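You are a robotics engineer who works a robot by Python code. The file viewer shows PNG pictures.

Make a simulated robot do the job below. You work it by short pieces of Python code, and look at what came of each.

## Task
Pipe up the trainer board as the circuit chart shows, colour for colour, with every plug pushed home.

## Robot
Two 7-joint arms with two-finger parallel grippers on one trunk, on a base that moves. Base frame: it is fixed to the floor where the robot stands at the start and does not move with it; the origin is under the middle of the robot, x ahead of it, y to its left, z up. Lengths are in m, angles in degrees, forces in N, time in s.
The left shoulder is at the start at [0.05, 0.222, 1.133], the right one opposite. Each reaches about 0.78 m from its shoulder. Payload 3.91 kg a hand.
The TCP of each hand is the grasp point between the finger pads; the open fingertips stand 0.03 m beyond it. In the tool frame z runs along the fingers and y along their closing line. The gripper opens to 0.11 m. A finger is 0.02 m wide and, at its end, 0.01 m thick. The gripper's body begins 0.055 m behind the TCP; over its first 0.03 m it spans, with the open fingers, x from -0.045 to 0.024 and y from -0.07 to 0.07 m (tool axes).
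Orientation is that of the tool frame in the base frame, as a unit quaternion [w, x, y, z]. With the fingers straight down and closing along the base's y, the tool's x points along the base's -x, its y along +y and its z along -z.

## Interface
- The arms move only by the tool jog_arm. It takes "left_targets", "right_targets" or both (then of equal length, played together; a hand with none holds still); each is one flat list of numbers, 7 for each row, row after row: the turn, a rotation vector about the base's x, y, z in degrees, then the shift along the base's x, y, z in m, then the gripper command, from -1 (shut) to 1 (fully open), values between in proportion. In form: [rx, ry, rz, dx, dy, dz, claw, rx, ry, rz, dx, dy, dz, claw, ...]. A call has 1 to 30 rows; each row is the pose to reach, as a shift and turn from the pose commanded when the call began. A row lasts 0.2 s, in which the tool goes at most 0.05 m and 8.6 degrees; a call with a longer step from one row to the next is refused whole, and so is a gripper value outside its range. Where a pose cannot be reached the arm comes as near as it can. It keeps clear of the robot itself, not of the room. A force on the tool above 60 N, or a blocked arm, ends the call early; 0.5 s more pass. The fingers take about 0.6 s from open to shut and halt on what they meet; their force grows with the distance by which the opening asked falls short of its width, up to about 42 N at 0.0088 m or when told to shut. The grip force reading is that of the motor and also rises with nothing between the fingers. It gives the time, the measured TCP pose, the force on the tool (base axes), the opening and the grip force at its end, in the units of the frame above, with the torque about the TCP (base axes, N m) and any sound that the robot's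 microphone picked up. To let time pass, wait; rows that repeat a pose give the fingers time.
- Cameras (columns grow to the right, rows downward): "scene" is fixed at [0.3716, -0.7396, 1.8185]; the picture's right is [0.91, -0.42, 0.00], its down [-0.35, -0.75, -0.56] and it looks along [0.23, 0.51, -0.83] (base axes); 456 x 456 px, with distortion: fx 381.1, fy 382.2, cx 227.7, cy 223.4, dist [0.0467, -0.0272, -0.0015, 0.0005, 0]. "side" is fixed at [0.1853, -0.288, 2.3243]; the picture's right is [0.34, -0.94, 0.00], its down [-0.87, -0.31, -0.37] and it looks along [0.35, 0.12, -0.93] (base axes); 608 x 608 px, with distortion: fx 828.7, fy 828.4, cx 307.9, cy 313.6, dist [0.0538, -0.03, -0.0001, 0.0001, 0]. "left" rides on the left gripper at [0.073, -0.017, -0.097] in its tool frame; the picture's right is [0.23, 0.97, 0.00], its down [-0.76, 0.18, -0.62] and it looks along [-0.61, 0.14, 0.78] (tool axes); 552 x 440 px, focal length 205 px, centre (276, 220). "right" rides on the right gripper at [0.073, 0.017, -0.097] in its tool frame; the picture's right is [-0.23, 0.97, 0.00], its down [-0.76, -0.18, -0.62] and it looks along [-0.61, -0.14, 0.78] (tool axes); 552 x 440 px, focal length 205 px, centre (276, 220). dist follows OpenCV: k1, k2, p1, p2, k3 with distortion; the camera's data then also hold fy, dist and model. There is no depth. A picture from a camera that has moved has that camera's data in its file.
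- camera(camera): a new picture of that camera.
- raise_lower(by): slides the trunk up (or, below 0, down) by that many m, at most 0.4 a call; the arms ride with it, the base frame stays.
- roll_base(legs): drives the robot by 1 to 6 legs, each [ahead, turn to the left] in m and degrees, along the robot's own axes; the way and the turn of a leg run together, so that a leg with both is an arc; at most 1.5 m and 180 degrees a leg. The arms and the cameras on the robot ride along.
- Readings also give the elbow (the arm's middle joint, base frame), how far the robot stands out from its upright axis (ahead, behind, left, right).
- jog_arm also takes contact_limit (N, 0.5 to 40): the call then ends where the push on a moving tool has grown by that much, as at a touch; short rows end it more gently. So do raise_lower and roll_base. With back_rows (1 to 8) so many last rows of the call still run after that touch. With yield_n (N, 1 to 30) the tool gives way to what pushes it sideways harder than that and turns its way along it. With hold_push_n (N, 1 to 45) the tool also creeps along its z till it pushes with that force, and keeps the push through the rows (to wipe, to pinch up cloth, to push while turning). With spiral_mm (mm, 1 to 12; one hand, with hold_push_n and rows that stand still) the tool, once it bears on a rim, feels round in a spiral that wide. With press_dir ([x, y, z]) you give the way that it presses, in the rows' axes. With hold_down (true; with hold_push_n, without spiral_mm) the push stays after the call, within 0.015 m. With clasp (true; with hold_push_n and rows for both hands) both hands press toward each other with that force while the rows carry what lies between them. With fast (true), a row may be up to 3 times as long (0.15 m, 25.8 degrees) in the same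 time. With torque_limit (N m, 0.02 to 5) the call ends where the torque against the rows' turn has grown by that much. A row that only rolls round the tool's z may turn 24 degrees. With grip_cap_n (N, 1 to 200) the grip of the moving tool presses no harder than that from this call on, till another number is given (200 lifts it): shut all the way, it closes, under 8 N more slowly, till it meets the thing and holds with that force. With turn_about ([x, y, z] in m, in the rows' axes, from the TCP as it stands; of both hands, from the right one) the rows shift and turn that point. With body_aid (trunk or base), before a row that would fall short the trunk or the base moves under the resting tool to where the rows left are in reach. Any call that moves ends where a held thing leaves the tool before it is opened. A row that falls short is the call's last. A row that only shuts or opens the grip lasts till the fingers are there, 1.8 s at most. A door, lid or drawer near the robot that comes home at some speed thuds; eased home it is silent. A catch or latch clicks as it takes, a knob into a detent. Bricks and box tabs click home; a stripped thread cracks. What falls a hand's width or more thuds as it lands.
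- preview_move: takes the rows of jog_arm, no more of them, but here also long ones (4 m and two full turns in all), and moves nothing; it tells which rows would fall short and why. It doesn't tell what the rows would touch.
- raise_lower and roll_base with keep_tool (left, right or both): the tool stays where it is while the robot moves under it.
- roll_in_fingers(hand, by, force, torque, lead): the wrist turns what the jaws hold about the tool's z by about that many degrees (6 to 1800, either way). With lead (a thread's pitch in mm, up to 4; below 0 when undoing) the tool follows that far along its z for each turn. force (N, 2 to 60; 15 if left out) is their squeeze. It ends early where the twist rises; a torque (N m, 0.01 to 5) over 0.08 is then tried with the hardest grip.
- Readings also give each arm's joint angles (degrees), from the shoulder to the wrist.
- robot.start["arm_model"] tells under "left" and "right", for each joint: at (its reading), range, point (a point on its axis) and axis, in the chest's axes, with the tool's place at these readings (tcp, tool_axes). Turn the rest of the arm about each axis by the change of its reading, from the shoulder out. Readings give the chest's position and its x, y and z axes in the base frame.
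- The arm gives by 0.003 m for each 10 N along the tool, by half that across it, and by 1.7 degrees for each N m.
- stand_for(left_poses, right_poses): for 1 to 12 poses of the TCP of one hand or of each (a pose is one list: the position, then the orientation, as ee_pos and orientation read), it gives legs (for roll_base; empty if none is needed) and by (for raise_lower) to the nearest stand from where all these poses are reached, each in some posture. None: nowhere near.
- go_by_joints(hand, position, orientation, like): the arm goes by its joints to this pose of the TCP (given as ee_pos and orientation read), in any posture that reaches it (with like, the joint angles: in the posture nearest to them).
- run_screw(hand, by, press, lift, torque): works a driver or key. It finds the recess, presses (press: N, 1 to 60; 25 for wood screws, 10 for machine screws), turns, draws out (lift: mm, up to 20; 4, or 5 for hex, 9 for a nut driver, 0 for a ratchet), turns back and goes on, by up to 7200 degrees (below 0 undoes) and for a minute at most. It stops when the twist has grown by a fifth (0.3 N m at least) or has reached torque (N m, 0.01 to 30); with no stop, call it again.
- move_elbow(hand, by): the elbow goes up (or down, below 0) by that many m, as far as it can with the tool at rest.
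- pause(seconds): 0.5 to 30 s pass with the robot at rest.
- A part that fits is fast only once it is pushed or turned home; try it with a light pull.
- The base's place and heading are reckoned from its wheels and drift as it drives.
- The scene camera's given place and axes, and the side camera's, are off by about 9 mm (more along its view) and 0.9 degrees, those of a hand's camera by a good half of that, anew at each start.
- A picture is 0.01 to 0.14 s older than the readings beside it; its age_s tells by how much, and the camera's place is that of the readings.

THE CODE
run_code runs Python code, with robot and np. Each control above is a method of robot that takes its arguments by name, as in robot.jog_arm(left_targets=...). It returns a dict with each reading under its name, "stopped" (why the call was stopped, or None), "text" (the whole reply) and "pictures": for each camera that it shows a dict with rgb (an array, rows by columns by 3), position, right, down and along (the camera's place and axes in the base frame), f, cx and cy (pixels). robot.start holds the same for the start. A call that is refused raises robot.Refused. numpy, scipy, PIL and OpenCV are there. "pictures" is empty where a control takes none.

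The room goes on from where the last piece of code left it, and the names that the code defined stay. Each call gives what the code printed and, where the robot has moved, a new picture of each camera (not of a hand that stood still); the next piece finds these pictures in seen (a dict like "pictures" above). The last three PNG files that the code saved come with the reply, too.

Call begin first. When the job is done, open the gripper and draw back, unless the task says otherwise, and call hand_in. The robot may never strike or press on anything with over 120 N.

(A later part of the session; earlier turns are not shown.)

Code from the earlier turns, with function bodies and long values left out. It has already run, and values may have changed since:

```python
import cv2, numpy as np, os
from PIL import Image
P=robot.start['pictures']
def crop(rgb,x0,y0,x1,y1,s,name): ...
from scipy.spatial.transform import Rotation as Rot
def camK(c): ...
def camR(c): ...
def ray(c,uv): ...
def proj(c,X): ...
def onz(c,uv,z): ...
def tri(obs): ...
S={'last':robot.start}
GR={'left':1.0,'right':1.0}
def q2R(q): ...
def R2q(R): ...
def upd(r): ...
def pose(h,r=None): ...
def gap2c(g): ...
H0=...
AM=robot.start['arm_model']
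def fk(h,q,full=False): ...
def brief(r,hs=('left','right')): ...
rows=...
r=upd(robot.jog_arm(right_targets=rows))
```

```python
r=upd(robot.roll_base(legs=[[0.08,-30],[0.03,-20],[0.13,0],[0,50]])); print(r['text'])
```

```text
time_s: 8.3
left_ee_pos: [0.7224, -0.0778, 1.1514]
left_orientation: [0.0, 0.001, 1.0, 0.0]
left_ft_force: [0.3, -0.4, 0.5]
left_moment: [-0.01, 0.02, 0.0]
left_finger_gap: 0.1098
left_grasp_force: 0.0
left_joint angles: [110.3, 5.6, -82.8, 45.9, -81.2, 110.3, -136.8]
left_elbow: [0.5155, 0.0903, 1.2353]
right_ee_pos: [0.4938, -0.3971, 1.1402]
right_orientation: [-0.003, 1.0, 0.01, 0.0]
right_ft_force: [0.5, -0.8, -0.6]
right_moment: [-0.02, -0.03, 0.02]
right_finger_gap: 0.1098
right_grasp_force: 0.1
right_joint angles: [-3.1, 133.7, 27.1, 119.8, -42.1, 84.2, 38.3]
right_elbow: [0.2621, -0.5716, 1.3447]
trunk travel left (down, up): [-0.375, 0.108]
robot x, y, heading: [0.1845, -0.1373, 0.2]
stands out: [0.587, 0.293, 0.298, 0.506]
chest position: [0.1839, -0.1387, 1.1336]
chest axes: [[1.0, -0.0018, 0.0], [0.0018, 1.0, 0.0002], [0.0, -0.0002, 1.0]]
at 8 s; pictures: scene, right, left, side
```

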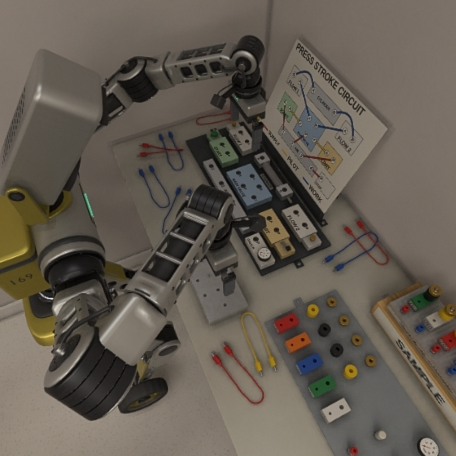

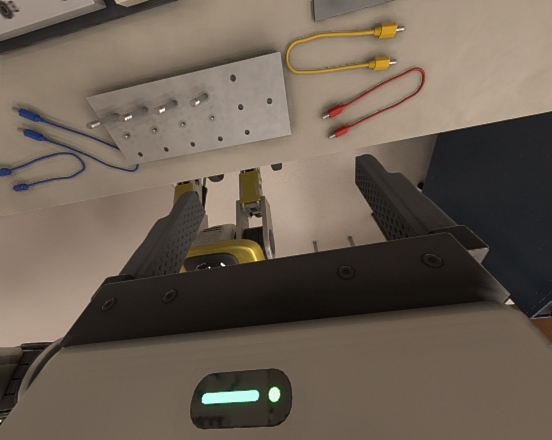

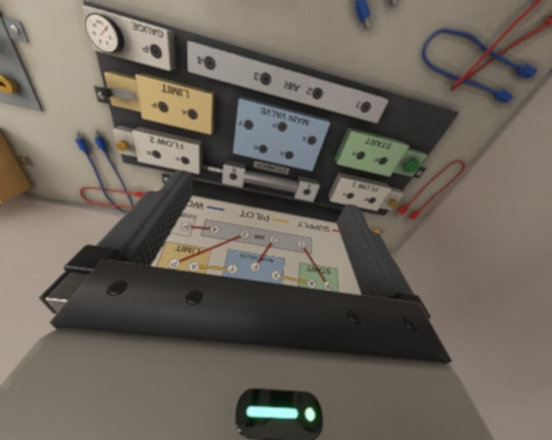

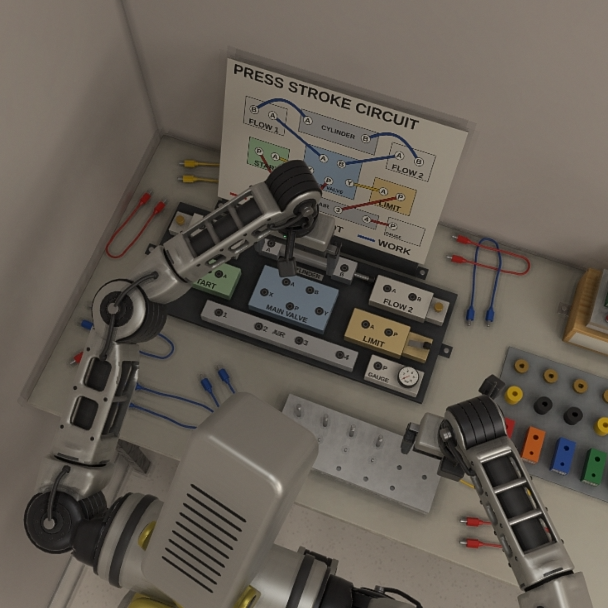

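```python
from scipy.spatial.transform import Slerp
def unit(v): v=np.array(v,float); return v/np.linalg.norm(v)
def chest():
    r=S['last']; return np.array(r['chest position'],float),np.array(r['chest axes'],float).T
def fkw(h,q):
    c,C=chest(); X,Rt,pts,axs=fk(h,q,True)
    return c+C@X,C@Rt,c+pts@C.T,axs@C.T
QLO=np.array([a for a,b in AM['left']['range']]);QHI=np.array([b for a,b in AM['left']['range']])
def ik(h,p,R,q0,it=60,margin=2):
    q=np.array(q0,float)
    for k in range(it):
        X,Rt,pts,axs=fkw(h,q)
        e=np.r_[p-X,0.3*Rot.from_matrix(R@Rt.T).as_rotvec()]
        if np.linalg.norm(e)<2e-4: break
        J=np.vstack([np.cross(axs,X-pts).T,0.3*axs.T])
        n=np.linalg.norm(e); 
        if n>0.1: e=e*0.1/n
        act=np.ones(7,bool)
        for _ in range(3):
            Ja=J*act; dq=np.degrees(Ja.T@np.linalg.solve(Ja@Ja.T+2e-4*np.eye(6),e))
            bad=((q+dq<QLO+margin)&(dq<0))|((q+dq>QHI-margin)&(dq>0))
            if not (bad&act).any(): break
            act&=~bad
        q=np.clip(q+dq,QLO+margin,QHI-margin)
    X,Rt,_,_=fkw(h,q)
    return q,float(np.linalg.norm(np.r_[p-X,0.3*Rot.from_matrix(R@Rt.T).as_rotvec()]))
TZ=0.84
def sdbox(p,lo,hi):
    d=np.maximum(np.array(lo)-p,p-np.array(hi)); return np.linalg.norm(np.maximum(d,0),axis=1)+np.minimum(d.max(1),0)
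OB={'table':([0.385,-1.2,0.80],[1.05,0.35,0.84]),'lwall':([-2,0.335,0],[2,1,3]),'bwall':([1.02,-2,0],[2,2,3]),
    'board':([0.655,-0.33,0.8],[0.865,0.21,0.888]),'plate':([0.455,-0.41,0.8],[0.60,-0.10,0.865]),'pegs':([0.54,-0.29,0.8],[0.59,-0.12,0.915]),
    'tray':([0.59,-1.0,0.8],[0.82,-0.47,0.88]),'sample':([0.85,-1.0,0.8],[1.02,-0.55,0.97])}
CH0=np.array([0.885,0,0.885]);CHu=unit([0.11,0,0.313]);CHn=np.array([-CHu[2],0,CHu[0]])
def envd(p):
    p=np.atleast_2d(p); D={k:sdbox(p,*v) for k,v in OB.items()}
    l=np.stack([(p-CH0)@CHu,p[:,1],(p-CH0)@CHn],1)
    D['chart']=sdbox(l,[-0.05,-0.28,-0.01],[0.335,0.152,0.0])
    return D
def hand_sph(h,p,R,g=0.11,fingers=True):
    L=[]
    if fingers:
        for s in(-1,1):
            for z in (0.023,0.01,-0.005,-0.02,-0.04):
                L.append([0,s*(g/2+0.005),z,0.007 if z>0.02 else 0.01])
    for y in(-0.058,-0.03,0,0.03,0.058):
        for x in(-0.033,-0.01,0.012):
            for z in(-0.067,-0.085,-0.105): L.append([x,y,z,0.012])
    sy=-0.017 if h=='left' else 0.017
    L+= [[0.078,sy,-0.105,0.02],[0.05,sy/2,-0.125,0.012],[0,0,-0.135,0.04],[-0.04,0,-0.135,0.02]]
    L=np.array(L); return np.c_[p+L[:,:3]@R.T,L[:,3]]
def arm_sph(h,q):
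    X,Rt,pts,axs=fkw(h,q); L=[]
    for t in np.linspace(0.15,1,6): L.append(np.r_[pts[1]*(1-t)+pts[3]*t,0.058])
    for t in np.linspace(0.15,1,7): L.append(np.r_[pts[3]*(1-t)+pts[5]*t,0.047])
    return np.array(L)
def clear(sph):
    D=envd(sph[:,:3]); best=min(((float((d-sph[:,3]).min()),k) for k,d in D.items())); return best
def sphd(A,B):
    return float((np.linalg.norm(A[:,None,:3]-B[None,:,:3],axis=2)-A[:,None,3]-B[None,:,3]).min())
def curq(h): return np.array(S['last'][h+'_joint angles'],float)
def other(h): return 'left' if h=='right' else 'right'
def path(h,wps,step=0.03,ang=7.0,start=None):
    p0,R0=start if start is not None else pose(h); out=[]
    for p1,R1 in wps:
        p1=p0 if p1 is None else np.array(p1,float); R1=R0 if R1 is None else R1
        rv=Rot.from_matrix(R1@R0.T).as_rotvec()
        n=max(1,int(np.ceil(max(np.linalg.norm(p1-p0)/step,np.degrees(np.linalg.norm(rv))/ang)-1e-6)))
        for i in range(1,n+1): out.append((p0+(p1-p0)*i/n,Rot.from_rotvec(rv*i/n).as_matrix()@R0))
        p0,R0=p1,R1
    return out
def check(h,ps,verbose=True,g=None):
    q=curq(h); worst=(9,''); wa=(9,''); we=0; wo=9
    o=other(h); OS=np.vstack([hand_sph(o,*pose(o),S['last'][o+'_finger_gap'],fingers=False),arm_sph(o,curq(o))])
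    g=S['last'][h+'_finger_gap'] if g is None else g
    for p,R in ps:
        q,e=ik(h,p,R,q); we=max(we,e)
        hs=hand_sph(h,p,R,g); a=arm_sph(h,q)
        worst=min(worst,clear(hs)); wa=min(wa,clear(a)); wo=min(wo,sphd(np.vstack([hs,a]),OS))
    if verbose: print('check',h,'ikerr %.4f hand %.3f %s arm %.3f %s other %.3f'%(we,*worst,*wa,wo),'q',np.round(q))
    return we,worst,wa,wo,q
def rows_of(ps,p0,R0,c):
    rows=[]
    for p,R in ps: rows+=[float(x) for x in np.degrees(Rot.from_matrix(R@R0.T).as_rotvec())]+[float(x) for x in p-p0]+[float(c)]
    return rows
LOG=[]
def move(h,wps,step=0.03,ang=7.0,c=None,chk=True,minclear=0.004,quiet=False,hold=0,**kw):
    if c is not None: GR[h]=c
    ps=path(h,wps,step,ang)
    if chk:
        we,wh,wa,wo,q=check(h,ps,verbose=not quiet)
        if we>0.003 or wh[0]<minclear or wa[0]<0.015 or wo<0.005: raise RuntimeError('check failed %s %s %s %s'%(we,wh,wa,wo))
    ps=ps+[ps[-1]]*hold
    while ps:
        n=min(len(ps),20 if len(ps)>30 else 30)
        # keep each call's total turn under 170 deg
        p0,R0=pose(h)
        tot=0;Rp=R0
        for i in range(n):
            tot+=np.degrees(np.linalg.norm(Rot.from_matrix(ps[i][1]@Rp.T).as_rotvec()));Rp=ps[i][1]
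            if tot>170: n=i;break
        r=upd(robot.jog_arm(**{h+'_targets':rows_of(ps[:n],p0,R0,GR[h])},**kw)); ps=ps[n:]
        if r.get('stopped'): print('STOPPED:',r['stopped']); break
    snd=[l for l in r['text'].split('\n') if not any(l.startswith(s) for s in('time_s','left_','right_','trunk travel','robot x','stands out','chest ','left joints','right joints'))]
    if snd: print('NOTE',snd)
    if not quiet: brief(r,[h])
    return r
def Rz_tool(z,xhint):
    z=unit(z); x=np.array(xhint,float); x=unit(x-z*(x@z)); return np.stack([x,np.cross(z,x),z],1)
def Rdown(yaw=0,tilt=0):
    # yaw 0: camera toward the robot; tilt>0: fingers lean away from the camera side
    return Rot.from_euler('z',yaw,degrees=True).as_matrix()@Rot.from_euler('y',-tilt,degrees=True).as_matrix()@np.diag([-1.,1,-1])
def shot(h):
    r=robot.camera(camera=h); c=dict(r['pictures'][h]); c['name']=h
    if h in('left','right'): c['tcp']=pose(h)
    return c
CAL={'left':[],'right':[]}
CAL['left'].append(shot('left'))
for p,R in [([0.70,0.0,1.03],Rdown(0,-10)),([0.72,-0.10,1.02],Rdown(-35,-15)),([0.72,0.04,1.0],Rdown(-70,-10))]:
    move('left',[(p,R)],hold=1); CAL['left'].append(shot('left'))
Image.fromarray(np.vstack([np.hstack([c['rgb'] for c in CAL['left'][:2]]),np.hstack([c['rgb'] for c in CAL['left'][2:4]])])).save('a.png')
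```

```text
check left ikerr 0.0000 hand 0.112 board arm 0.095 lwall other 0.263 q [  97.   23.  -85.   66.  -80.  106. -135.]
left [0.6999 0.0014 1.0319] F [0.5, 0.1, -0.6] gap 0.1098 gf 0.0 q [98.7, 23.4, -88.9, 66.4, -77.4, 104.6, -135.3] elb [0.5133, 0.1841, 1.1817]
check left ikerr 0.0171 hand 0.103 board arm 0.113 lwall other 0.255 q [  97.    1.  -89.   47.  -83.  109. -167.]
Traceback (most recent call last):
  File "code8", line 120, in <module>
    move('left',[(p,R)],hold=1); CAL['left'].append(shot('left'))
    ~~~~^^^^^^^^^^^^^^^^^^^^^^^
  File "code8", line 92, in move
    if we>0.003 or wh[0]<minclear or wa[0]<0.015 or wo<0.005: raise RuntimeError('check failed %s %s %s %s'%(we,wh,wa,wo))
                                                              ^^^^^^^^^^^^^^^^^^^^^^^^^^^^^^^^^^^^^^^^^^^^^^^^^^^^^^^^^^^^
RuntimeError: check failed 0.017113294678582393 (0.10278370599535147, 'board') (0.11342944061722876, 'lwall') 0.25546621194250185
at 10 s; pictures: scene, left, side
```

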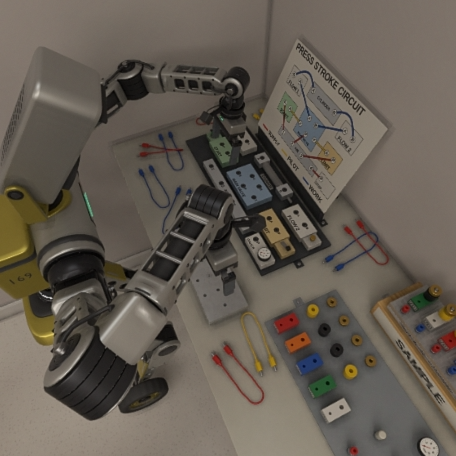

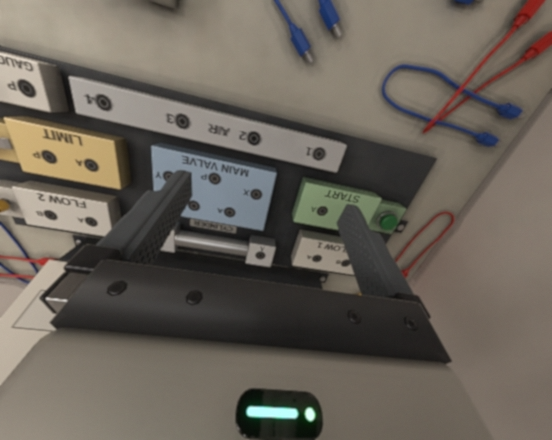

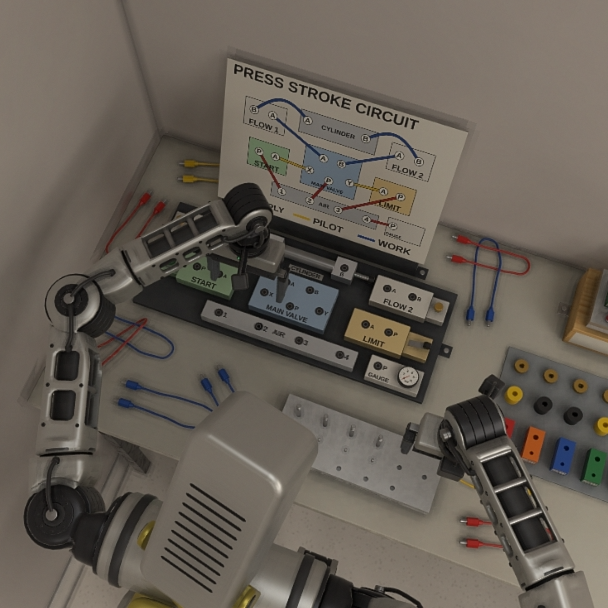

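```python
print(len(CAL['left']))
for p,R in [([0.74,-0.08,1.0],Rdown(30,0)),([0.73,0.0,1.0],Rdown(80,0)),([0.74,0.05,0.97],Rdown(130,-15)),([0.76,0.02,0.98],Rdown(180,-30)),([0.78,-0.10,0.96],Rdown(170,-45)),([0.79,0.09,0.955],Rdown(200,-45))]:
    try:
        move('left',[(p,R)],hold=1); CAL['left'].append(shot('left'))
    except RuntimeError as e: print(e)
def mosaic(ims,cols,name):
    ims=list(ims)
    while len(ims)%cols: ims.append(np.zeros_like(ims[0]))
    Image.fromarray(np.vstack([np.hstack(ims[i:i+cols]) for i in range(0,len(ims),cols)])).save(name)
mosaic([c['rgb'] for c in CAL['left'][2:]],3,'a.png')
```

```text
2
check left ikerr 0.0000 hand 0.082 board arm 0.105 lwall other 0.257 q [  97.   10.  -92.   57.  -84.   93. -103.]
left [ 0.742  -0.0818  0.997 ] F [0.3, -0.1, 0.2] gap 0.1098 gf 0.1 q [96.6, 9.6, -91.8, 56.1, -84.2, 93.2, -103.3] elb [0.529, 0.1146, 1.1733]
check left ikerr 0.0002 hand 0.079 board arm 0.089 lwall other 0.264 q [ 98.  24. -93.  69. -83.  93. -55.]
left [0.7298 0.0004 1.0002] F [0.1, 0.0, 0.1] gap 0.1098 gf 0.0 q [97.8, 24.8, -92.7, 69.9, -83.9, 92.9, -54.8] elb [0.5101, 0.1902, 1.1739]
check left ikerr 0.0000 hand 0.053 board arm 0.018 lwall other 0.342 q [ 93.  40. -91.  80. -86.  76. -10.]
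left [0.7387 0.0503 0.9708] F [-0.7, 0.7, -0.1] gap 0.1098 gf 0.0 q [93.2, 40.1, -91.8, 80.5, -85.0, 75.7, -9.7] elb [0.4737, 0.2567, 1.1518]
check left ikerr 0.0000 hand 0.054 board arm 0.014 lwall other 0.339 q [  96.   37.  -97.   92. -112.   70.   61.]
check failed 8.01454567939685e-06 (0.05447784587541749, 'board') (0.013769754493267776, 'lwall') 0.3391498800713231
check left ikerr 0.0000 hand 0.048 board arm 0.019 lwall other 0.260 q [  89.   23.  -97.   89. -133.   62.   70.]
left [ 0.7806 -0.1     0.9586] F [-0.5, 0.0, -0.4] gap 0.1098 gf 0.0 q [89.1, 22.2, -96.8, 88.9, -132.8, 62.0, 70.4] elb [0.5185, 0.1782, 1.1329]
check left ikerr 0.0000 hand 0.044 board arm 0.018 lwall other 0.275 q [  89.   40.  -98.   93. -136.   72.   84.]
left [0.7885 0.0889 0.9575] F [0.4, -0.3, -0.2] gap 0.1098 gf 0.2 q [87.6, 40.5, -95.3, 93.2, -137.3, 72.9, 82.3] elb [0.4751, 0.2619, 1.1257]
at 20 s; pictures: scene, left, side, a.png
```

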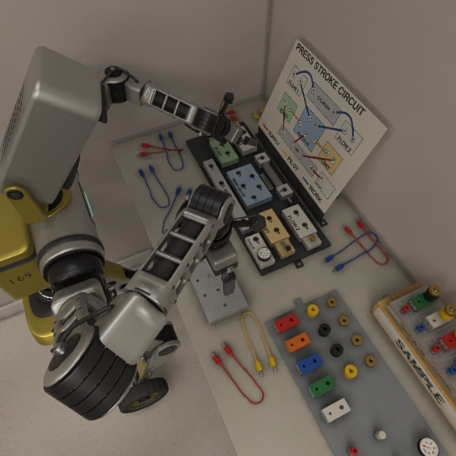

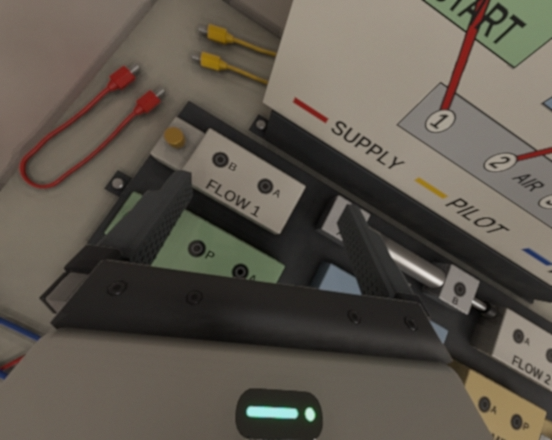

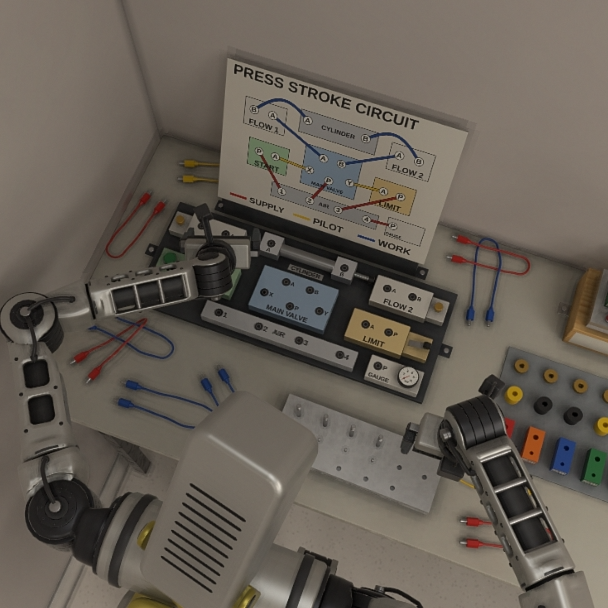

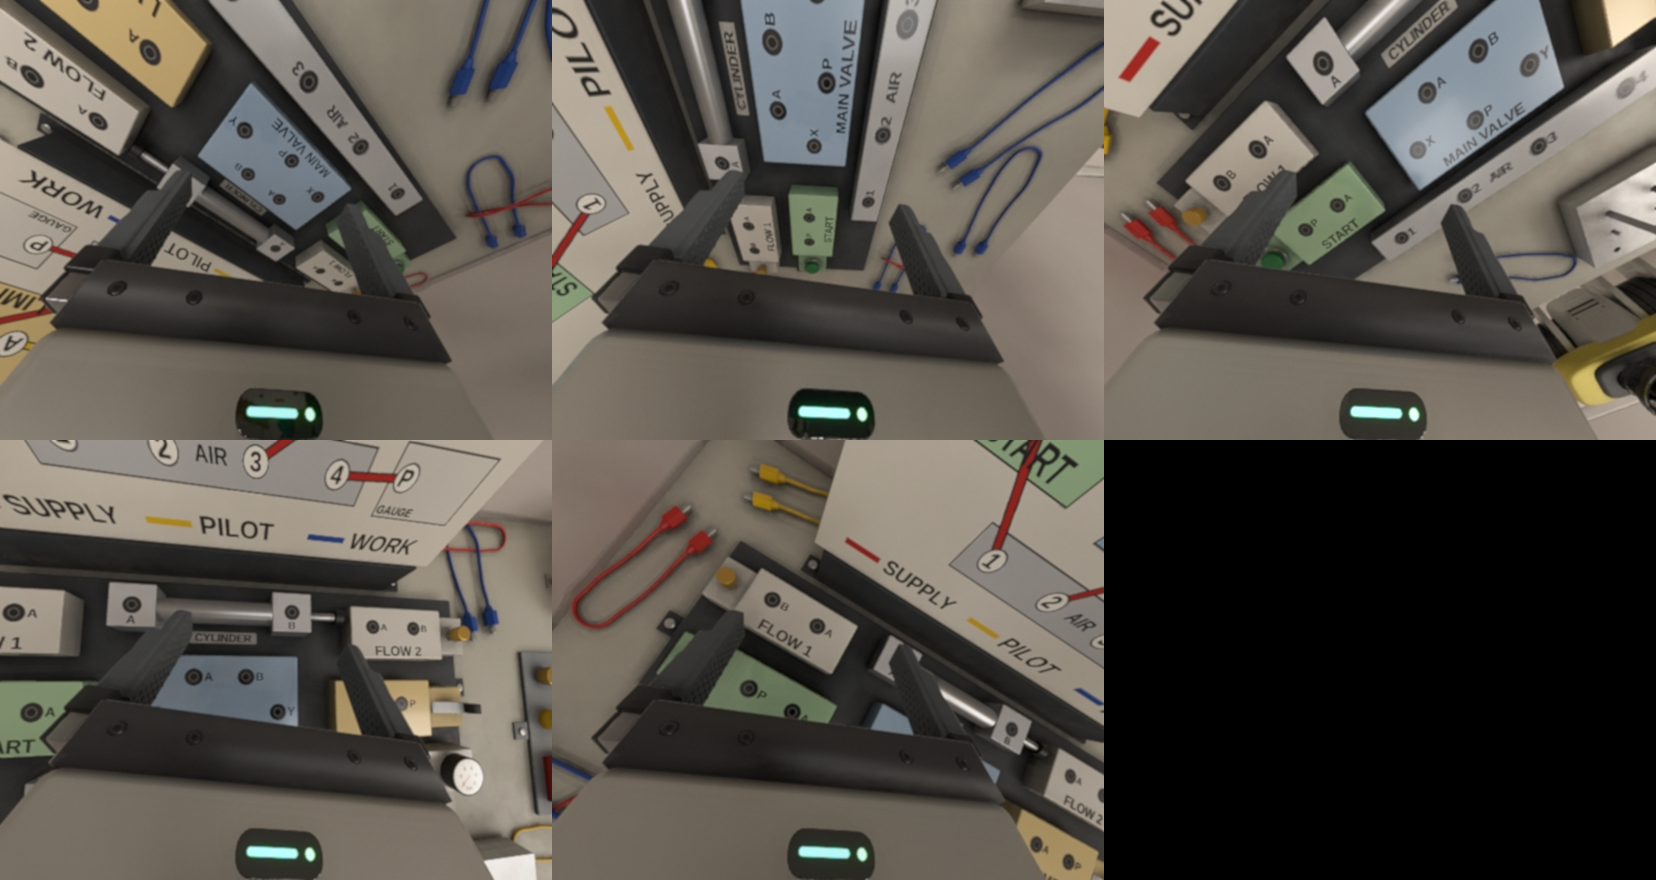

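```python
move('left',[([0.74,0.06,1.02],Rdown(180,-30))])
r=upd(robot.move_elbow(hand='left',by=0.1)); brief(r,['left'])
move('left',[([0.60,0.14,1.13],Rdown(180,-10))])
```

```text
check left ikerr 0.0000 hand 0.060 board arm -0.002 lwall other 0.364 q [  96.   45.  -90.   98. -109.   76.   56.]
Traceback (most recent call last):
  File "code10", line 2, in <module>
    move('left',[([0.74,0.06,1.02],Rdown(180,-30))])
    ~~~~^^^^^^^^^^^^^^^^^^^^^^^^^^^^^^^^^^^^^^^^^^^^
  File "code8", line 92, in move
    if we>0.003 or wh[0]<minclear or wa[0]<0.015 or wo<0.005: raise RuntimeError('check failed %s %s %s %s'%(we,wh,wa,wo))
                                                              ^^^^^^^^^^^^^^^^^^^^^^^^^^^^^^^^^^^^^^^^^^^^^^^^^^^^^^^^^^^^
RuntimeError: check failed 1.977440878835062e-05 (0.060369495465665175, 'board') (-0.002275860580232443, 'lwall') 0.36423406609768066
at 20 s; pictures: none, as the robot has not moved
```

```python
r=upd(robot.move_elbow(hand='left',by=0.13)); brief(r,['left']); print(r['text'][-300:])
check('left',path('left',[([0.74,0.04,1.02],Rdown(180,-30)),([0.62,0.05,1.13],Rdown(180,-10))]))
```

```text
left [0.7887 0.089  0.9571] F [-0.5, -0.1, 0.3] gap 0.1098 gf 0.2 q [119.8, 23.9, -145.3, 93.1, -118.4, 46.6, 105.6] elb [0.4843, 0.1921, 1.2613]
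.6]
right_elbow: [0.2642, -0.5701, 1.3478]
trunk travel left (down, up): [-0.379, 0.103]
robot x, y, heading: [0.1845, -0.1373, 0.2]
stands out: [0.653, 0.293, 0.404, 0.506]
chest position: [0.1837, -0.1383, 1.1384]
chest axes: [[1.0, -0.0014, -0.0001], [0.0014, 1.0, -0.0002], [0.0001, 0.0002, 1.0]]
check left ikerr 0.0001 hand 0.060 board arm 0.027 lwall other 0.313 q [ 147.   37. -130.  103.  -56.   76.   48.]
at 22 s; pictures: scene, side
```

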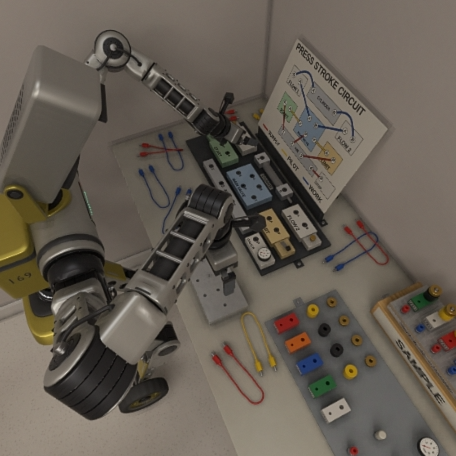

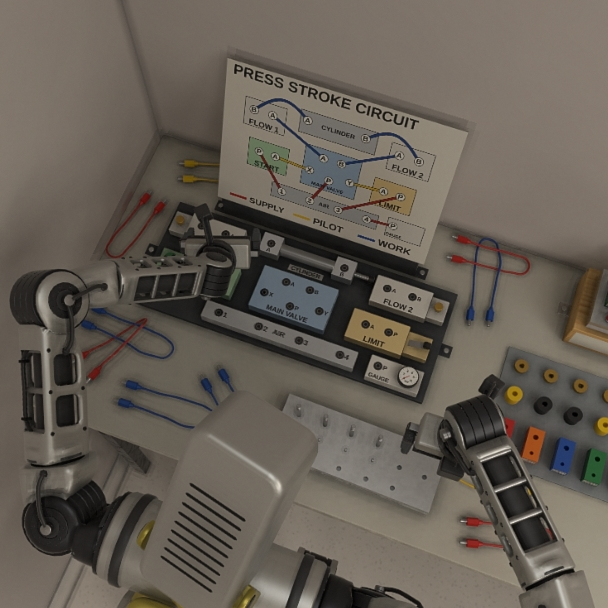

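```python
def arm_sph(h,q):
    X,Rt,pts,axs=fkw(h,q); L=[]
    for t in np.linspace(0.15,1,6): L.append(np.r_[pts[1]*(1-t)+pts[3]*t,0.06])
    L[-1][3]=0.075
    for t in np.linspace(0.15,1,7): L.append(np.r_[pts[3]*(1-t)+pts[5]*t,0.048])
    return np.array(L)
for tgt in [([0.70,0.12,1.12],Rdown(180,0)),([0.72,0.10,1.15],Rdown(150,0)),([0.66,0.12,1.10],Rdown(180,10))]:
    check('left',path('left',[([0.79,0.08,1.0],Rdown(190,-35)),tgt]))
```

```text
check left ikerr 0.0002 hand 0.066 board arm 0.026 lwall other 0.373 q [ 133.   33. -131.   72.  -53.   89.   26.]
check left ikerr 0.0002 hand 0.066 board arm 0.032 lwall other 0.373 q [ 129.   27. -125.   60.  -53.   95.   -6.]
check left ikerr 0.0002 hand 0.066 board arm 0.020 lwall other 0.373 q [ 132.   34. -133.   77.  -49.   94.   28.]
at 22 s; pictures: none, as the robot has not moved
```

```python
move('left',[([0.79,0.08,1.0],Rdown(190,-35))])
move('left',[([0.74,0.12,1.16],Rdown(160,0))])
CAL['left'].append(shot('left'))
print(S['last']['stands out'])
for p,R in [([0.70,-0.22,1.03],Rdown(180,-30)),([0.78,-0.20,0.96],Rdown(190,-45)),([0.76,-0.08,0.96],Rdown(215,-45)),([0.72,-0.12,0.99],Rdown(250,-15)),([0.72,-0.2,1.0],Rdown(300,0)),([0.72,-0.18,1.0],Rdown(230,-10)),([0.74,-0.18,1.0],Rdown(130,-15)),([0.72,-0.14,1.0],Rdown(80,0)),([0.72,-0.14,1.02],Rdown(20,0))]:
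    try:
        move('right',[(p,R)],hold=1); CAL['right'].append(shot('right'))
    except RuntimeError as e: print(e)
mosaic([c['rgb'] for c in CAL['right']],3,'a.png')
```

```text
check left ikerr 0.0002 hand 0.066 board arm 0.055 lwall other 0.373 q [ 125.   26. -142.   88.  -91.   43.   71.]
left [0.7908 0.0807 1.0012] F [-0.5, 0.0, 0.2] gap 0.1098 gf 0.1 q [120.8, 30.5, -134.4, 87.7, -96.1, 48.9, 70.4] elb [0.4693, 0.2205, 1.2637]
check left ikerr 0.0001 hand 0.107 board arm 0.027 lwall other 0.373 q [ 125.   25. -121.   49.  -57.  100.   -2.]
left [0.7405 0.1198 1.1599] F [0.5, 0.2, 1.2] gap 0.1098 gf 0.1 q [124.4, 25.6, -119.3, 49.6, -58.5, 100.5, -0.7] elb [0.4692, 0.195, 1.2902]
[0.654, 0.293, 0.404, 0.507]
check right ikerr 0.0399 hand 0.115 board arm 0.235 pegs other 0.232 q [ -62.  145.   68.  109. -100.   65.   76.]
check failed 0.03987180838086065 (0.11508141571295782, 'board') (0.2354448534902716, 'pegs') 0.23174208528976253
check right ikerr 0.0813 hand 0.049 board arm 0.160 pegs other 0.261 q [ -64.  145.   53.  107. -125.   40.   82.]
check failed 0.08131899075688565 (0.048736544032709335, 'board') (0.1598452649222813, 'pegs') 0.26090668799536987
check right ikerr 0.1457 hand 0.049 board arm 0.177 pegs other 0.185 q [ -60.  145.   53.  112. -116.   24.   61.]
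check failed 0.1457341748813332 (0.048736544032709335, 'board') (0.17735241059130696, 'pegs') 0.18485009463473587
check right ikerr 0.1350 hand 0.073 board arm 0.228 pegs other 0.152 q [-59. 144.  60. 104. -65.  48. -12.]
check failed 0.13501143916171038 (0.07278370599535144, 'board') (0.22828514717854498, 'pegs') 0.15196495816468206
check right ikerr 0.1072 hand 0.082 board arm 0.244 pegs other 0.193 q [-62. 145.  64.  97. -69.  68. -65.]
check failed 0.10719946703994689 (0.08199999999999996, 'board') (0.24383572024461936, 'pegs') 0.19279987732517004
check right ikerr 0.1072 hand 0.082 board arm 0.240 pegs other 0.206 q [-56. 144.  57. 102. -67.  55.   6.]
check failed 0.107175753710796 (0.08234942168071924, 'board') (0.24047015958024232, 'pegs') 0.20585908295314417
check right ikerr 0.1620 hand 0.083 board arm 0.276 pegs other 0.184 q [-55. 145.  65. 104. -78.  78. 112.]
check failed 0.16202434123974416 (0.08278370599535145, 'board') (0.2762414410950607, 'pegs') 0.18373062483124744
check right ikerr 0.1651 hand 0.082 board arm 0.254 pegs other 0.154 q [-53. 145.  56. 102. -61.  60. 151.]
check failed 0.1650705306006544 (0.08199999999999996, 'board') (0.2540386351365852, 'pegs') 0.15428953785537378
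check right ikerr 0.2498 hand 0.102 board arm 0.221 pegs other 0.146 q [-53. 145.  35.  93. -22.  43. 155.]
check failed 0.24984161831706628 (0.10199999999999998, 'board') (0.22086054691531032, 'pegs') 0.14560884500783133
Traceback (most recent call last):
  File "code13", line 10, in <module>
    mosaic([c['rgb'] for c in CAL['right']],3,'a.png')
    ~~~~~~^^^^^^^^^^^^^^^^^^^^^^^^^^^^^^^^^^^^^^^^^^^^
  File "code9", line 10, in mosaic
    Image.fromarray(np.vstack([np.hstack(ims[i:i+cols]) for i in range(0,len(ims),cols)])).save(name)
                    ~~~~~~~~~^^^^^^^^^^^^^^^^^^^^^^^^^^^^^^^^^^^^^^^^^^^^^^^^^^^^^^^^^^^^
ValueError: need at least one array to concatenate
at 24 s; pictures: scene, left, side
```

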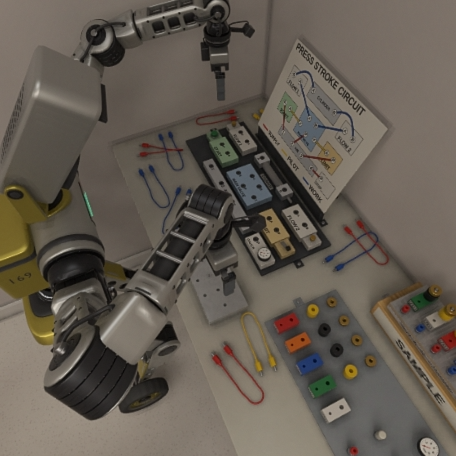

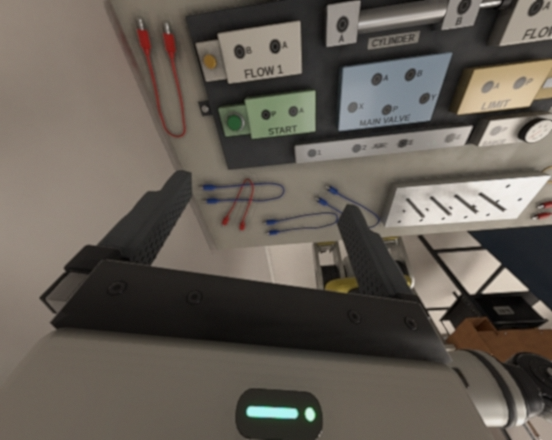

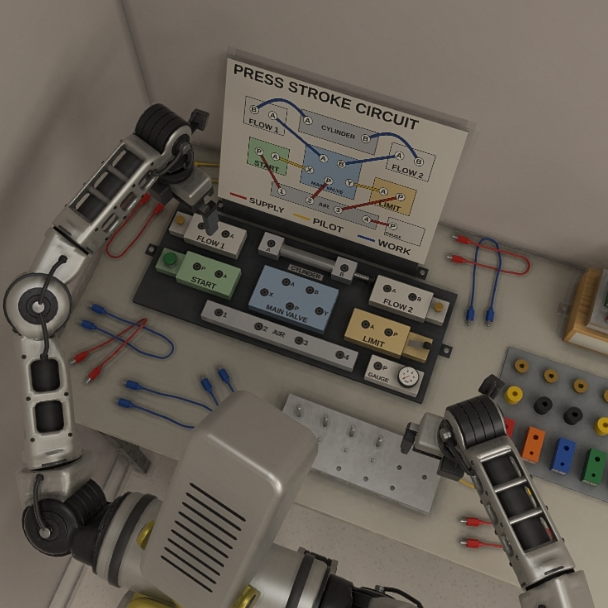

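```python
def jcheck(h,q1,q0=None,n=20,verbose=True):
    q0=curq(h) if q0 is None else q0; o=other(h)
    OS=np.vstack([hand_sph(o,*pose(o),S['last'][o+'_finger_gap'],fingers=False),arm_sph(o,curq(o))])
    wh=wa=(9,'');wo=9;T=[]
    for t in np.linspace(0,1,n):
        q=q0+(q1-q0)*t; X,R,_,_=fkw(h,q); hs=hand_sph(h,X,R); a=arm_sph(h,q); T.append(X)
        wh=min(wh,clear(hs));wa=min(wa,clear(a));wo=min(wo,sphd(np.vstack([hs,a]),OS))
    T=np.array(T)
    if verbose: print('jcheck',wh,wa,wo,T.min(0),T.max(0))
    return wh,wa,wo
p,R=np.array([0.55,-0.45,1.14]),Rdown(180,0)
for seed in [(110,55,100,100,70,90,-40),(100,60,100,100,80,90,-40),(130,60,120,100,60,90,-40)]:
    q,e=ik('right',p,R,seed); print(np.round(q),e,fkw('right',q)[2][3]); jcheck('right',q)
```

```text
[147. -21. 123.  98.  41.  85. -57.] 0.049290405625427074 [ 0.3994 -0.272   1.3695]
jcheck (0.1485566193464972, 'table') (0.18079661448535994, 'table') 0.307171169355404 [ 0.0765 -0.6348  1.0255] [ 0.5613 -0.3606  1.38  ]
[159. -15. 129. 105.  32.  79. -57.] 0.07439286221687261 [ 0.3483 -0.2998  1.4065]
jcheck (0.15252058072326452, 'table') (0.1977683386722805, 'table') 0.32553166772514475 [ 0.0522 -0.613   1.0146] [ 0.5253 -0.3562  1.381 ]
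[163. -19. 144. 107.  27.  71. -41.] 1.9662986271369163e-05 [ 0.3339 -0.2739  1.4052]
jcheck (0.11355867868846692, 'table') (0.19495944774131568, 'table') 0.31280181024677717 [ 0.0403 -0.6012  0.9874] [ 0.55   -0.3525  1.3845]
at 24 s; pictures: none, as the robot has not moved
```

```python
def Ry(a): return Rot.from_euler('y',a,degrees=True).as_matrix()
def Rzz(a): return Rot.from_euler('z',a,degrees=True).as_matrix()
U_=np.array([0.02,0,-0.2977]);F_=np.array([-0.02,0,-0.288]);D_=np.diag([-1.,1,-1])
_q4=np.linspace(2,144,400);_d=np.array([np.linalg.norm(U_+Ry(-a)@F_) for a in _q4]);_i=_d.argmax()
def ikall(h,p,R,n=48,margin=4,ch=None):
    c,C=chest() if ch is None else ch; p=C.T@(np.array(p)-c); R=C.T@R; s=1 if h=='left' else -1
    w=p-0.19*R[:,2]-np.array([0.05,s*0.2222,0]); d=np.linalg.norm(w)
    if d>_d[_i]-0.002 or d<_d[-1]: return np.zeros((0,7))
    q4=np.interp(-d,-_d[_i:],_q4[_i:]); w0=U_+Ry(-q4)@F_
    ax=np.cross(w0,w); R0=Rot.from_rotvec(unit(ax)*np.arctan2(np.linalg.norm(ax),w0@w))
    R3=Rot.from_rotvec(np.outer(np.linspace(0,2*np.pi,n,endpoint=False),w/d))*R0
    e=R3.as_euler('YXZ',degrees=True)
    Rw=(R3*Rot.from_euler('y',-q4,degrees=True)).inv()*Rot.from_matrix(R@D_)
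    f=Rw.as_euler('ZYZ',degrees=True); out=[]
    wr=lambda a:(a+180)%360-180
    for b1 in(0,1):
        E=e if not b1 else np.c_[e[:,0]+180,180-e[:,1],e[:,2]+180]
        for b2 in(0,1):
            F=f if not b2 else np.c_[f[:,0]+180,-f[:,1],f[:,2]+180]
            Q=wr(np.c_[-E[:,0],s*E[:,1],E[:,2],np.full(n,q4),F[:,0],-F[:,1],F[:,2]])
            out.append(Q[((Q>QLO+margin)&(Q<QHI-margin)).all(1)])
    return np.vstack(out)
def jm(q): return float(np.minimum(q-QLO,QHI-q).min())
Q=ikall('right',p,R,24)
for q in Q:
    X,Rt,pts,_=fkw('right',q); print(np.round(q),'%.4f'%np.linalg.norm(X-p),'%.3f'%np.linalg.norm(Rt-R),pts[3],'%.0f'%jm(q))
```

```text
[ 159.   58.  138.  107. -124.  -95.  144.] 0.1033 2.388 [ 0.3012 -0.6192  1.2708] 9
[ 138.   64.  111.  107. -116. -106.  138.] 0.3053 2.552 [ 0.3127 -0.6374  1.2169] 9
[159.  58. 138. 107.  56.  95. -36.] 0.1033 2.388 [ 0.3012 -0.6192  1.2708] 9
[138.  64. 111. 107.  64. 106. -42.] 0.3053 2.552 [ 0.3127 -0.6374  1.2169] 9
[ -11.  132.  -24.  107. -132.  -86.  151.] 0.0291 2.088 [ 0.2877 -0.5861  1.326 ] 15
[ -21.  122.  -42.  107. -124.  -95.  144.] 0.1033 2.388 [ 0.3012 -0.6192  1.2708] 20
[ -42.  116.  -69.  107. -116. -106.  138.] 0.3053 2.552 [ 0.3127 -0.6374  1.2168] 9
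[-11. 132. -24. 107.  48.  86. -29.] 0.0290 2.088 [ 0.2877 -0.5861  1.326 ] 15
[-21. 122. -42. 107.  56.  95. -36.] 0.1034 2.388 [ 0.3012 -0.6192  1.2708] 20
[-42. 116. -69. 107.  64. 106. -42.] 0.3053 2.552 [ 0.3127 -0.6374  1.2168] 9
at 24 s; pictures: none, as the robot has not moved
```

```python
def ikall(h,p,R,n=48,margin=4,ch=None):
    c,C=chest() if ch is None else ch; p=C.T@(np.array(p)-c); R=C.T@R; s=1 if h=='left' else -1
    w=p-0.19*R[:,2]-np.array([0.05,s*0.2222,0]); d=np.linalg.norm(w)
    if d>_d[_i]-0.002 or d<_d[-1]: return np.zeros((0,7))
    q4=np.interp(-d,-_d[_i:],_q4[_i:]); w0=U_+Ry(-q4)@F_
    ax=np.cross(w0,w); R0=Rot.from_rotvec(unit(ax)*np.arctan2(np.linalg.norm(ax),w0@w))
    R3=Rot.from_rotvec(np.outer(np.linspace(0,2*np.pi,n,endpoint=False),w/d))*R0
    e=R3.as_euler('YXZ',degrees=True)
    Rw=(R3*Rot.from_euler('y',-q4,degrees=True)).inv()*Rot.from_matrix(R@D_)
    f=Rw.as_euler('ZYZ',degrees=True); out=[]
    wr=lambda a:(a+180)%360-180
    for b1 in(0,1):
        E=e if not b1 else np.c_[e[:,0]+180,180-e[:,1],e[:,2]+180]
        for b2 in(0,1):
            F=f if not b2 else np.c_[f[:,0]+180,-f[:,1],f[:,2]+180]
            Q=wr(np.c_[-E[:,0],s*E[:,1],s*E[:,2],np.full(n,q4),s*F[:,0],-F[:,1],s*F[:,2]])
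            out.append(Q[((Q>QLO+margin)&(Q<QHI-margin)).all(1)])
    return np.vstack(out)
p,R=np.array([0.60,-0.42,1.12]),Rdown(180,-15)
Q=ikall('right',p,R,24)
for q in Q:
    X,Rt,pts,_=fkw('right',q); print(np.round(q),'%.4f'%np.linalg.norm(X-p),'%.3f'%np.linalg.norm(Rt-R),pts[3],'%.0f'%jm(q))
    if q[0]>60 and q[5]>0: jcheck('right',q)
```

```text
[ 150.   58. -131.  111.  111.  -82. -136.] 0.0002 0.000 [ 0.3298 -0.6044  1.2807] 16
[ 128.   63. -103.  111.  102.  -94. -133.] 0.0002 0.000 [ 0.3549 -0.6181  1.2277] 21
[ 101.   62.  -70.  111.   94. -106. -131.] 0.0002 0.000 [ 0.383  -0.6163  1.1744] 9
[ 150.   58. -131.  111.  -69.   82.   44.] 0.0001 0.000 [ 0.3298 -0.6044  1.2807] 16
jcheck (0.149483094066615, 'tray') (0.2510366032257678, 'table') 0.3738751024340926 [ 0.4897 -0.5009  1.0839] [ 0.5999 -0.3947  1.1487]
[ 128.   63. -103.  111.  -78.   94.   47.] 0.0001 0.000 [ 0.3549 -0.6181  1.2277] 21
jcheck (0.16022772486488393, 'tray') (0.24728259760615928, 'table') 0.3738751024340926 [ 0.4888 -0.5119  1.087 ] [ 0.5999 -0.3971  1.1498]
[101.  62. -70. 111. -86. 106.  49.] 0.0001 0.000 [ 0.383  -0.6163  1.1744] 9
jcheck (0.1712734171720954, 'tray') (0.22921813627417476, 'table') 0.3738751024340926 [ 0.49   -0.5169  1.0916] [ 0.5999 -0.3971  1.1496]
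[ -10.  143.   17.  111.  132.  -60. -150.] 0.0002 0.000 [ 0.2952 -0.5356  1.3718] 4
[ -17.  132.   30.  111.  120.  -70. -142.] 0.0002 0.000 [ 0.3095 -0.5763  1.3298] 15
[ -30.  122.   49.  111.  111.  -82. -136.] 0.0002 0.000 [ 0.3299 -0.6044  1.2806] 25
[ -52.  117.   77.  111.  102.  -94. -133.] 0.0002 0.000 [ 0.355  -0.6181  1.2276] 14
[-10. 143.  17. 111. -48.  60.  30.] 0.0001 0.000 [ 0.2952 -0.5356  1.3718] 4
[-17. 132.  30. 111. -60.  70.  38.] 0.0000 0.000 [ 0.3095 -0.5763  1.3298] 15
[-30. 122.  49. 111. -69.  82.  44.] 0.0000 0.000 [ 0.3299 -0.6044  1.2806] 25
[-52. 117.  77. 111. -78.  94.  47.] 0.0001 0.000 [ 0.355  -0.6181  1.2276] 14
at 24 s; pictures: none, as the robot has not moved
```

```python
def goj(h,p,R,q):
    r=upd(robot.go_by_joints(hand=h,position=[float(x) for x in p],orientation=R2q(R),like=[float(x) for x in q])); brief(r,[h]); return r
goj('right',p,R,[128,63,-103,111,-78,94,47])
for p,R in [([0.70,-0.22,1.03],Rdown(180,-30)),([0.78,-0.20,0.96],Rdown(190,-45)),([0.76,-0.08,0.96],Rdown(215,-45)),([0.72,-0.12,0.99],Rdown(250,-15)),([0.72,-0.2,1.0],Rdown(300,0)),([0.72,-0.18,1.0],Rdown(230,-10)),([0.74,-0.18,1.0],Rdown(130,-15)),([0.72,-0.14,1.0],Rdown(80,0)),([0.72,-0.14,1.02],Rdown(20,0))]:
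    try:
        move('right',[(p,R)],hold=1); CAL['right'].append(shot('right'))
    except RuntimeError as e: print(e)
mosaic([c['rgb'] for c in CAL['right']],3,'a.png')
```

```text
right [ 0.5999 -0.4204  1.1198] F [0.6, 0.9, 0.0] gap 0.1098 gf 0.0 q [124.1, 63.5, -97.8, 111.4, -78.6, 95.6, 47.7] elb [0.3596, -0.6183, 1.2202]
check right ikerr 0.0000 hand 0.115 board arm 0.232 pegs other 0.231 q [ 110.   28. -104.  102. -103.   74.   77.]
right [ 0.6997 -0.2199  1.0294] F [0.2, -0.9, 0.5] gap 0.1098 gf 0.1 q [110.2, 27.8, -103.8, 101.7, -103.0, 73.9, 76.7] elb [0.4923, -0.4848, 1.2251]
check right ikerr 0.0000 hand 0.049 board arm 0.140 pegs other 0.235 q [  99.   24. -110.   91. -128.   54.   76.]
right [ 0.7795 -0.1986  0.9606] F [0.4, -0.5, 0.1] gap 0.1098 gf 0.0 q [98.3, 23.9, -109.4, 91.1, -127.6, 54.1, 76.2] elb [0.5086, -0.4652, 1.1689]
check right ikerr 0.0000 hand 0.049 board arm 0.141 pegs other 0.184 q [  97.   13. -108.   83. -117.   41.   54.]
right [ 0.7623 -0.0804  0.9607] F [-0.4, -0.7, 0.4] gap 0.1098 gf 0.1 q [97.1, 12.5, -108.3, 82.7, -117.2, 40.3, 53.8] elb [0.526, -0.4099, 1.1666]
check right ikerr 0.0000 hand 0.051 board arm 0.157 pegs other 0.150 q [ 102.   10. -102.   68.  -72.   70.  -15.]
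right [ 0.7179 -0.1201  0.9912] F [-0.7, -0.4, -0.2] gap 0.1098 gf 0.0 q [100.7, 10.4, -100.8, 68.4, -73.4, 71.2, -14.4] elb [0.5264, -0.3964, 1.1889]
check right ikerr 0.0000 hand 0.074 board arm 0.209 chart other 0.151 q [ 102.   13. -101.   66.  -75.   87.  -69.]
right [ 0.7197 -0.1992  0.9982] F [-0.8, 0.1, -0.4] gap 0.1098 gf 0.1 q [102.0, 13.2, -100.9, 65.5, -76.2, 87.6, -69.1] elb [0.522, -0.4076, 1.1952]
check right ikerr 0.0000 hand 0.079 board arm 0.209 chart other 0.183 q [ 104.   17. -103.   74.  -75.   75.    5.]
right [ 0.7209 -0.1829  1.    ] F [0.2, 0.0, -0.6] gap 0.1098 gf 0.1 q [105.2, 16.8, -104.6, 73.7, -73.8, 74.6, 4.6] elb [0.5169, -0.43, 1.2063]
check right ikerr 0.0000 hand 0.081 board arm 0.218 chart other 0.149 q [ 110.    2. -117.   61.  -74.   82.  104.]
right [ 0.7407 -0.1787  1.    ] F [-0.6, -0.7, -0.4] gap 0.1098 gf 0.0 q [110.1, 1.4, -117.1, 60.7, -73.8, 81.8, 103.4] elb [0.5172, -0.3507, 1.2318]
check right ikerr 0.0000 hand 0.081 board arm 0.208 chart other 0.142 q [ 108.    1. -114.   56.  -61.   81.  149.]
right [ 0.7198 -0.1403  1.001 ] F [-0.1, 0.6, -0.7] gap 0.1098 gf 0.1 q [109.1, -0.1, -116.0, 55.5, -59.1, 81.1, 148.8] elb [0.5208, -0.3437, 1.2265]
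check right ikerr 0.1041 hand 0.085 board arm 0.164 chart other 0.132 q [ 102.  -18. -136.   11.  -38.   97.  168.]
check failed 0.10408276788394154 (0.084788406433141, 'board') (0.16386058637013706, 'chart') 0.13236899344909558
at 46 s; pictures: scene, right, side, a.png
```

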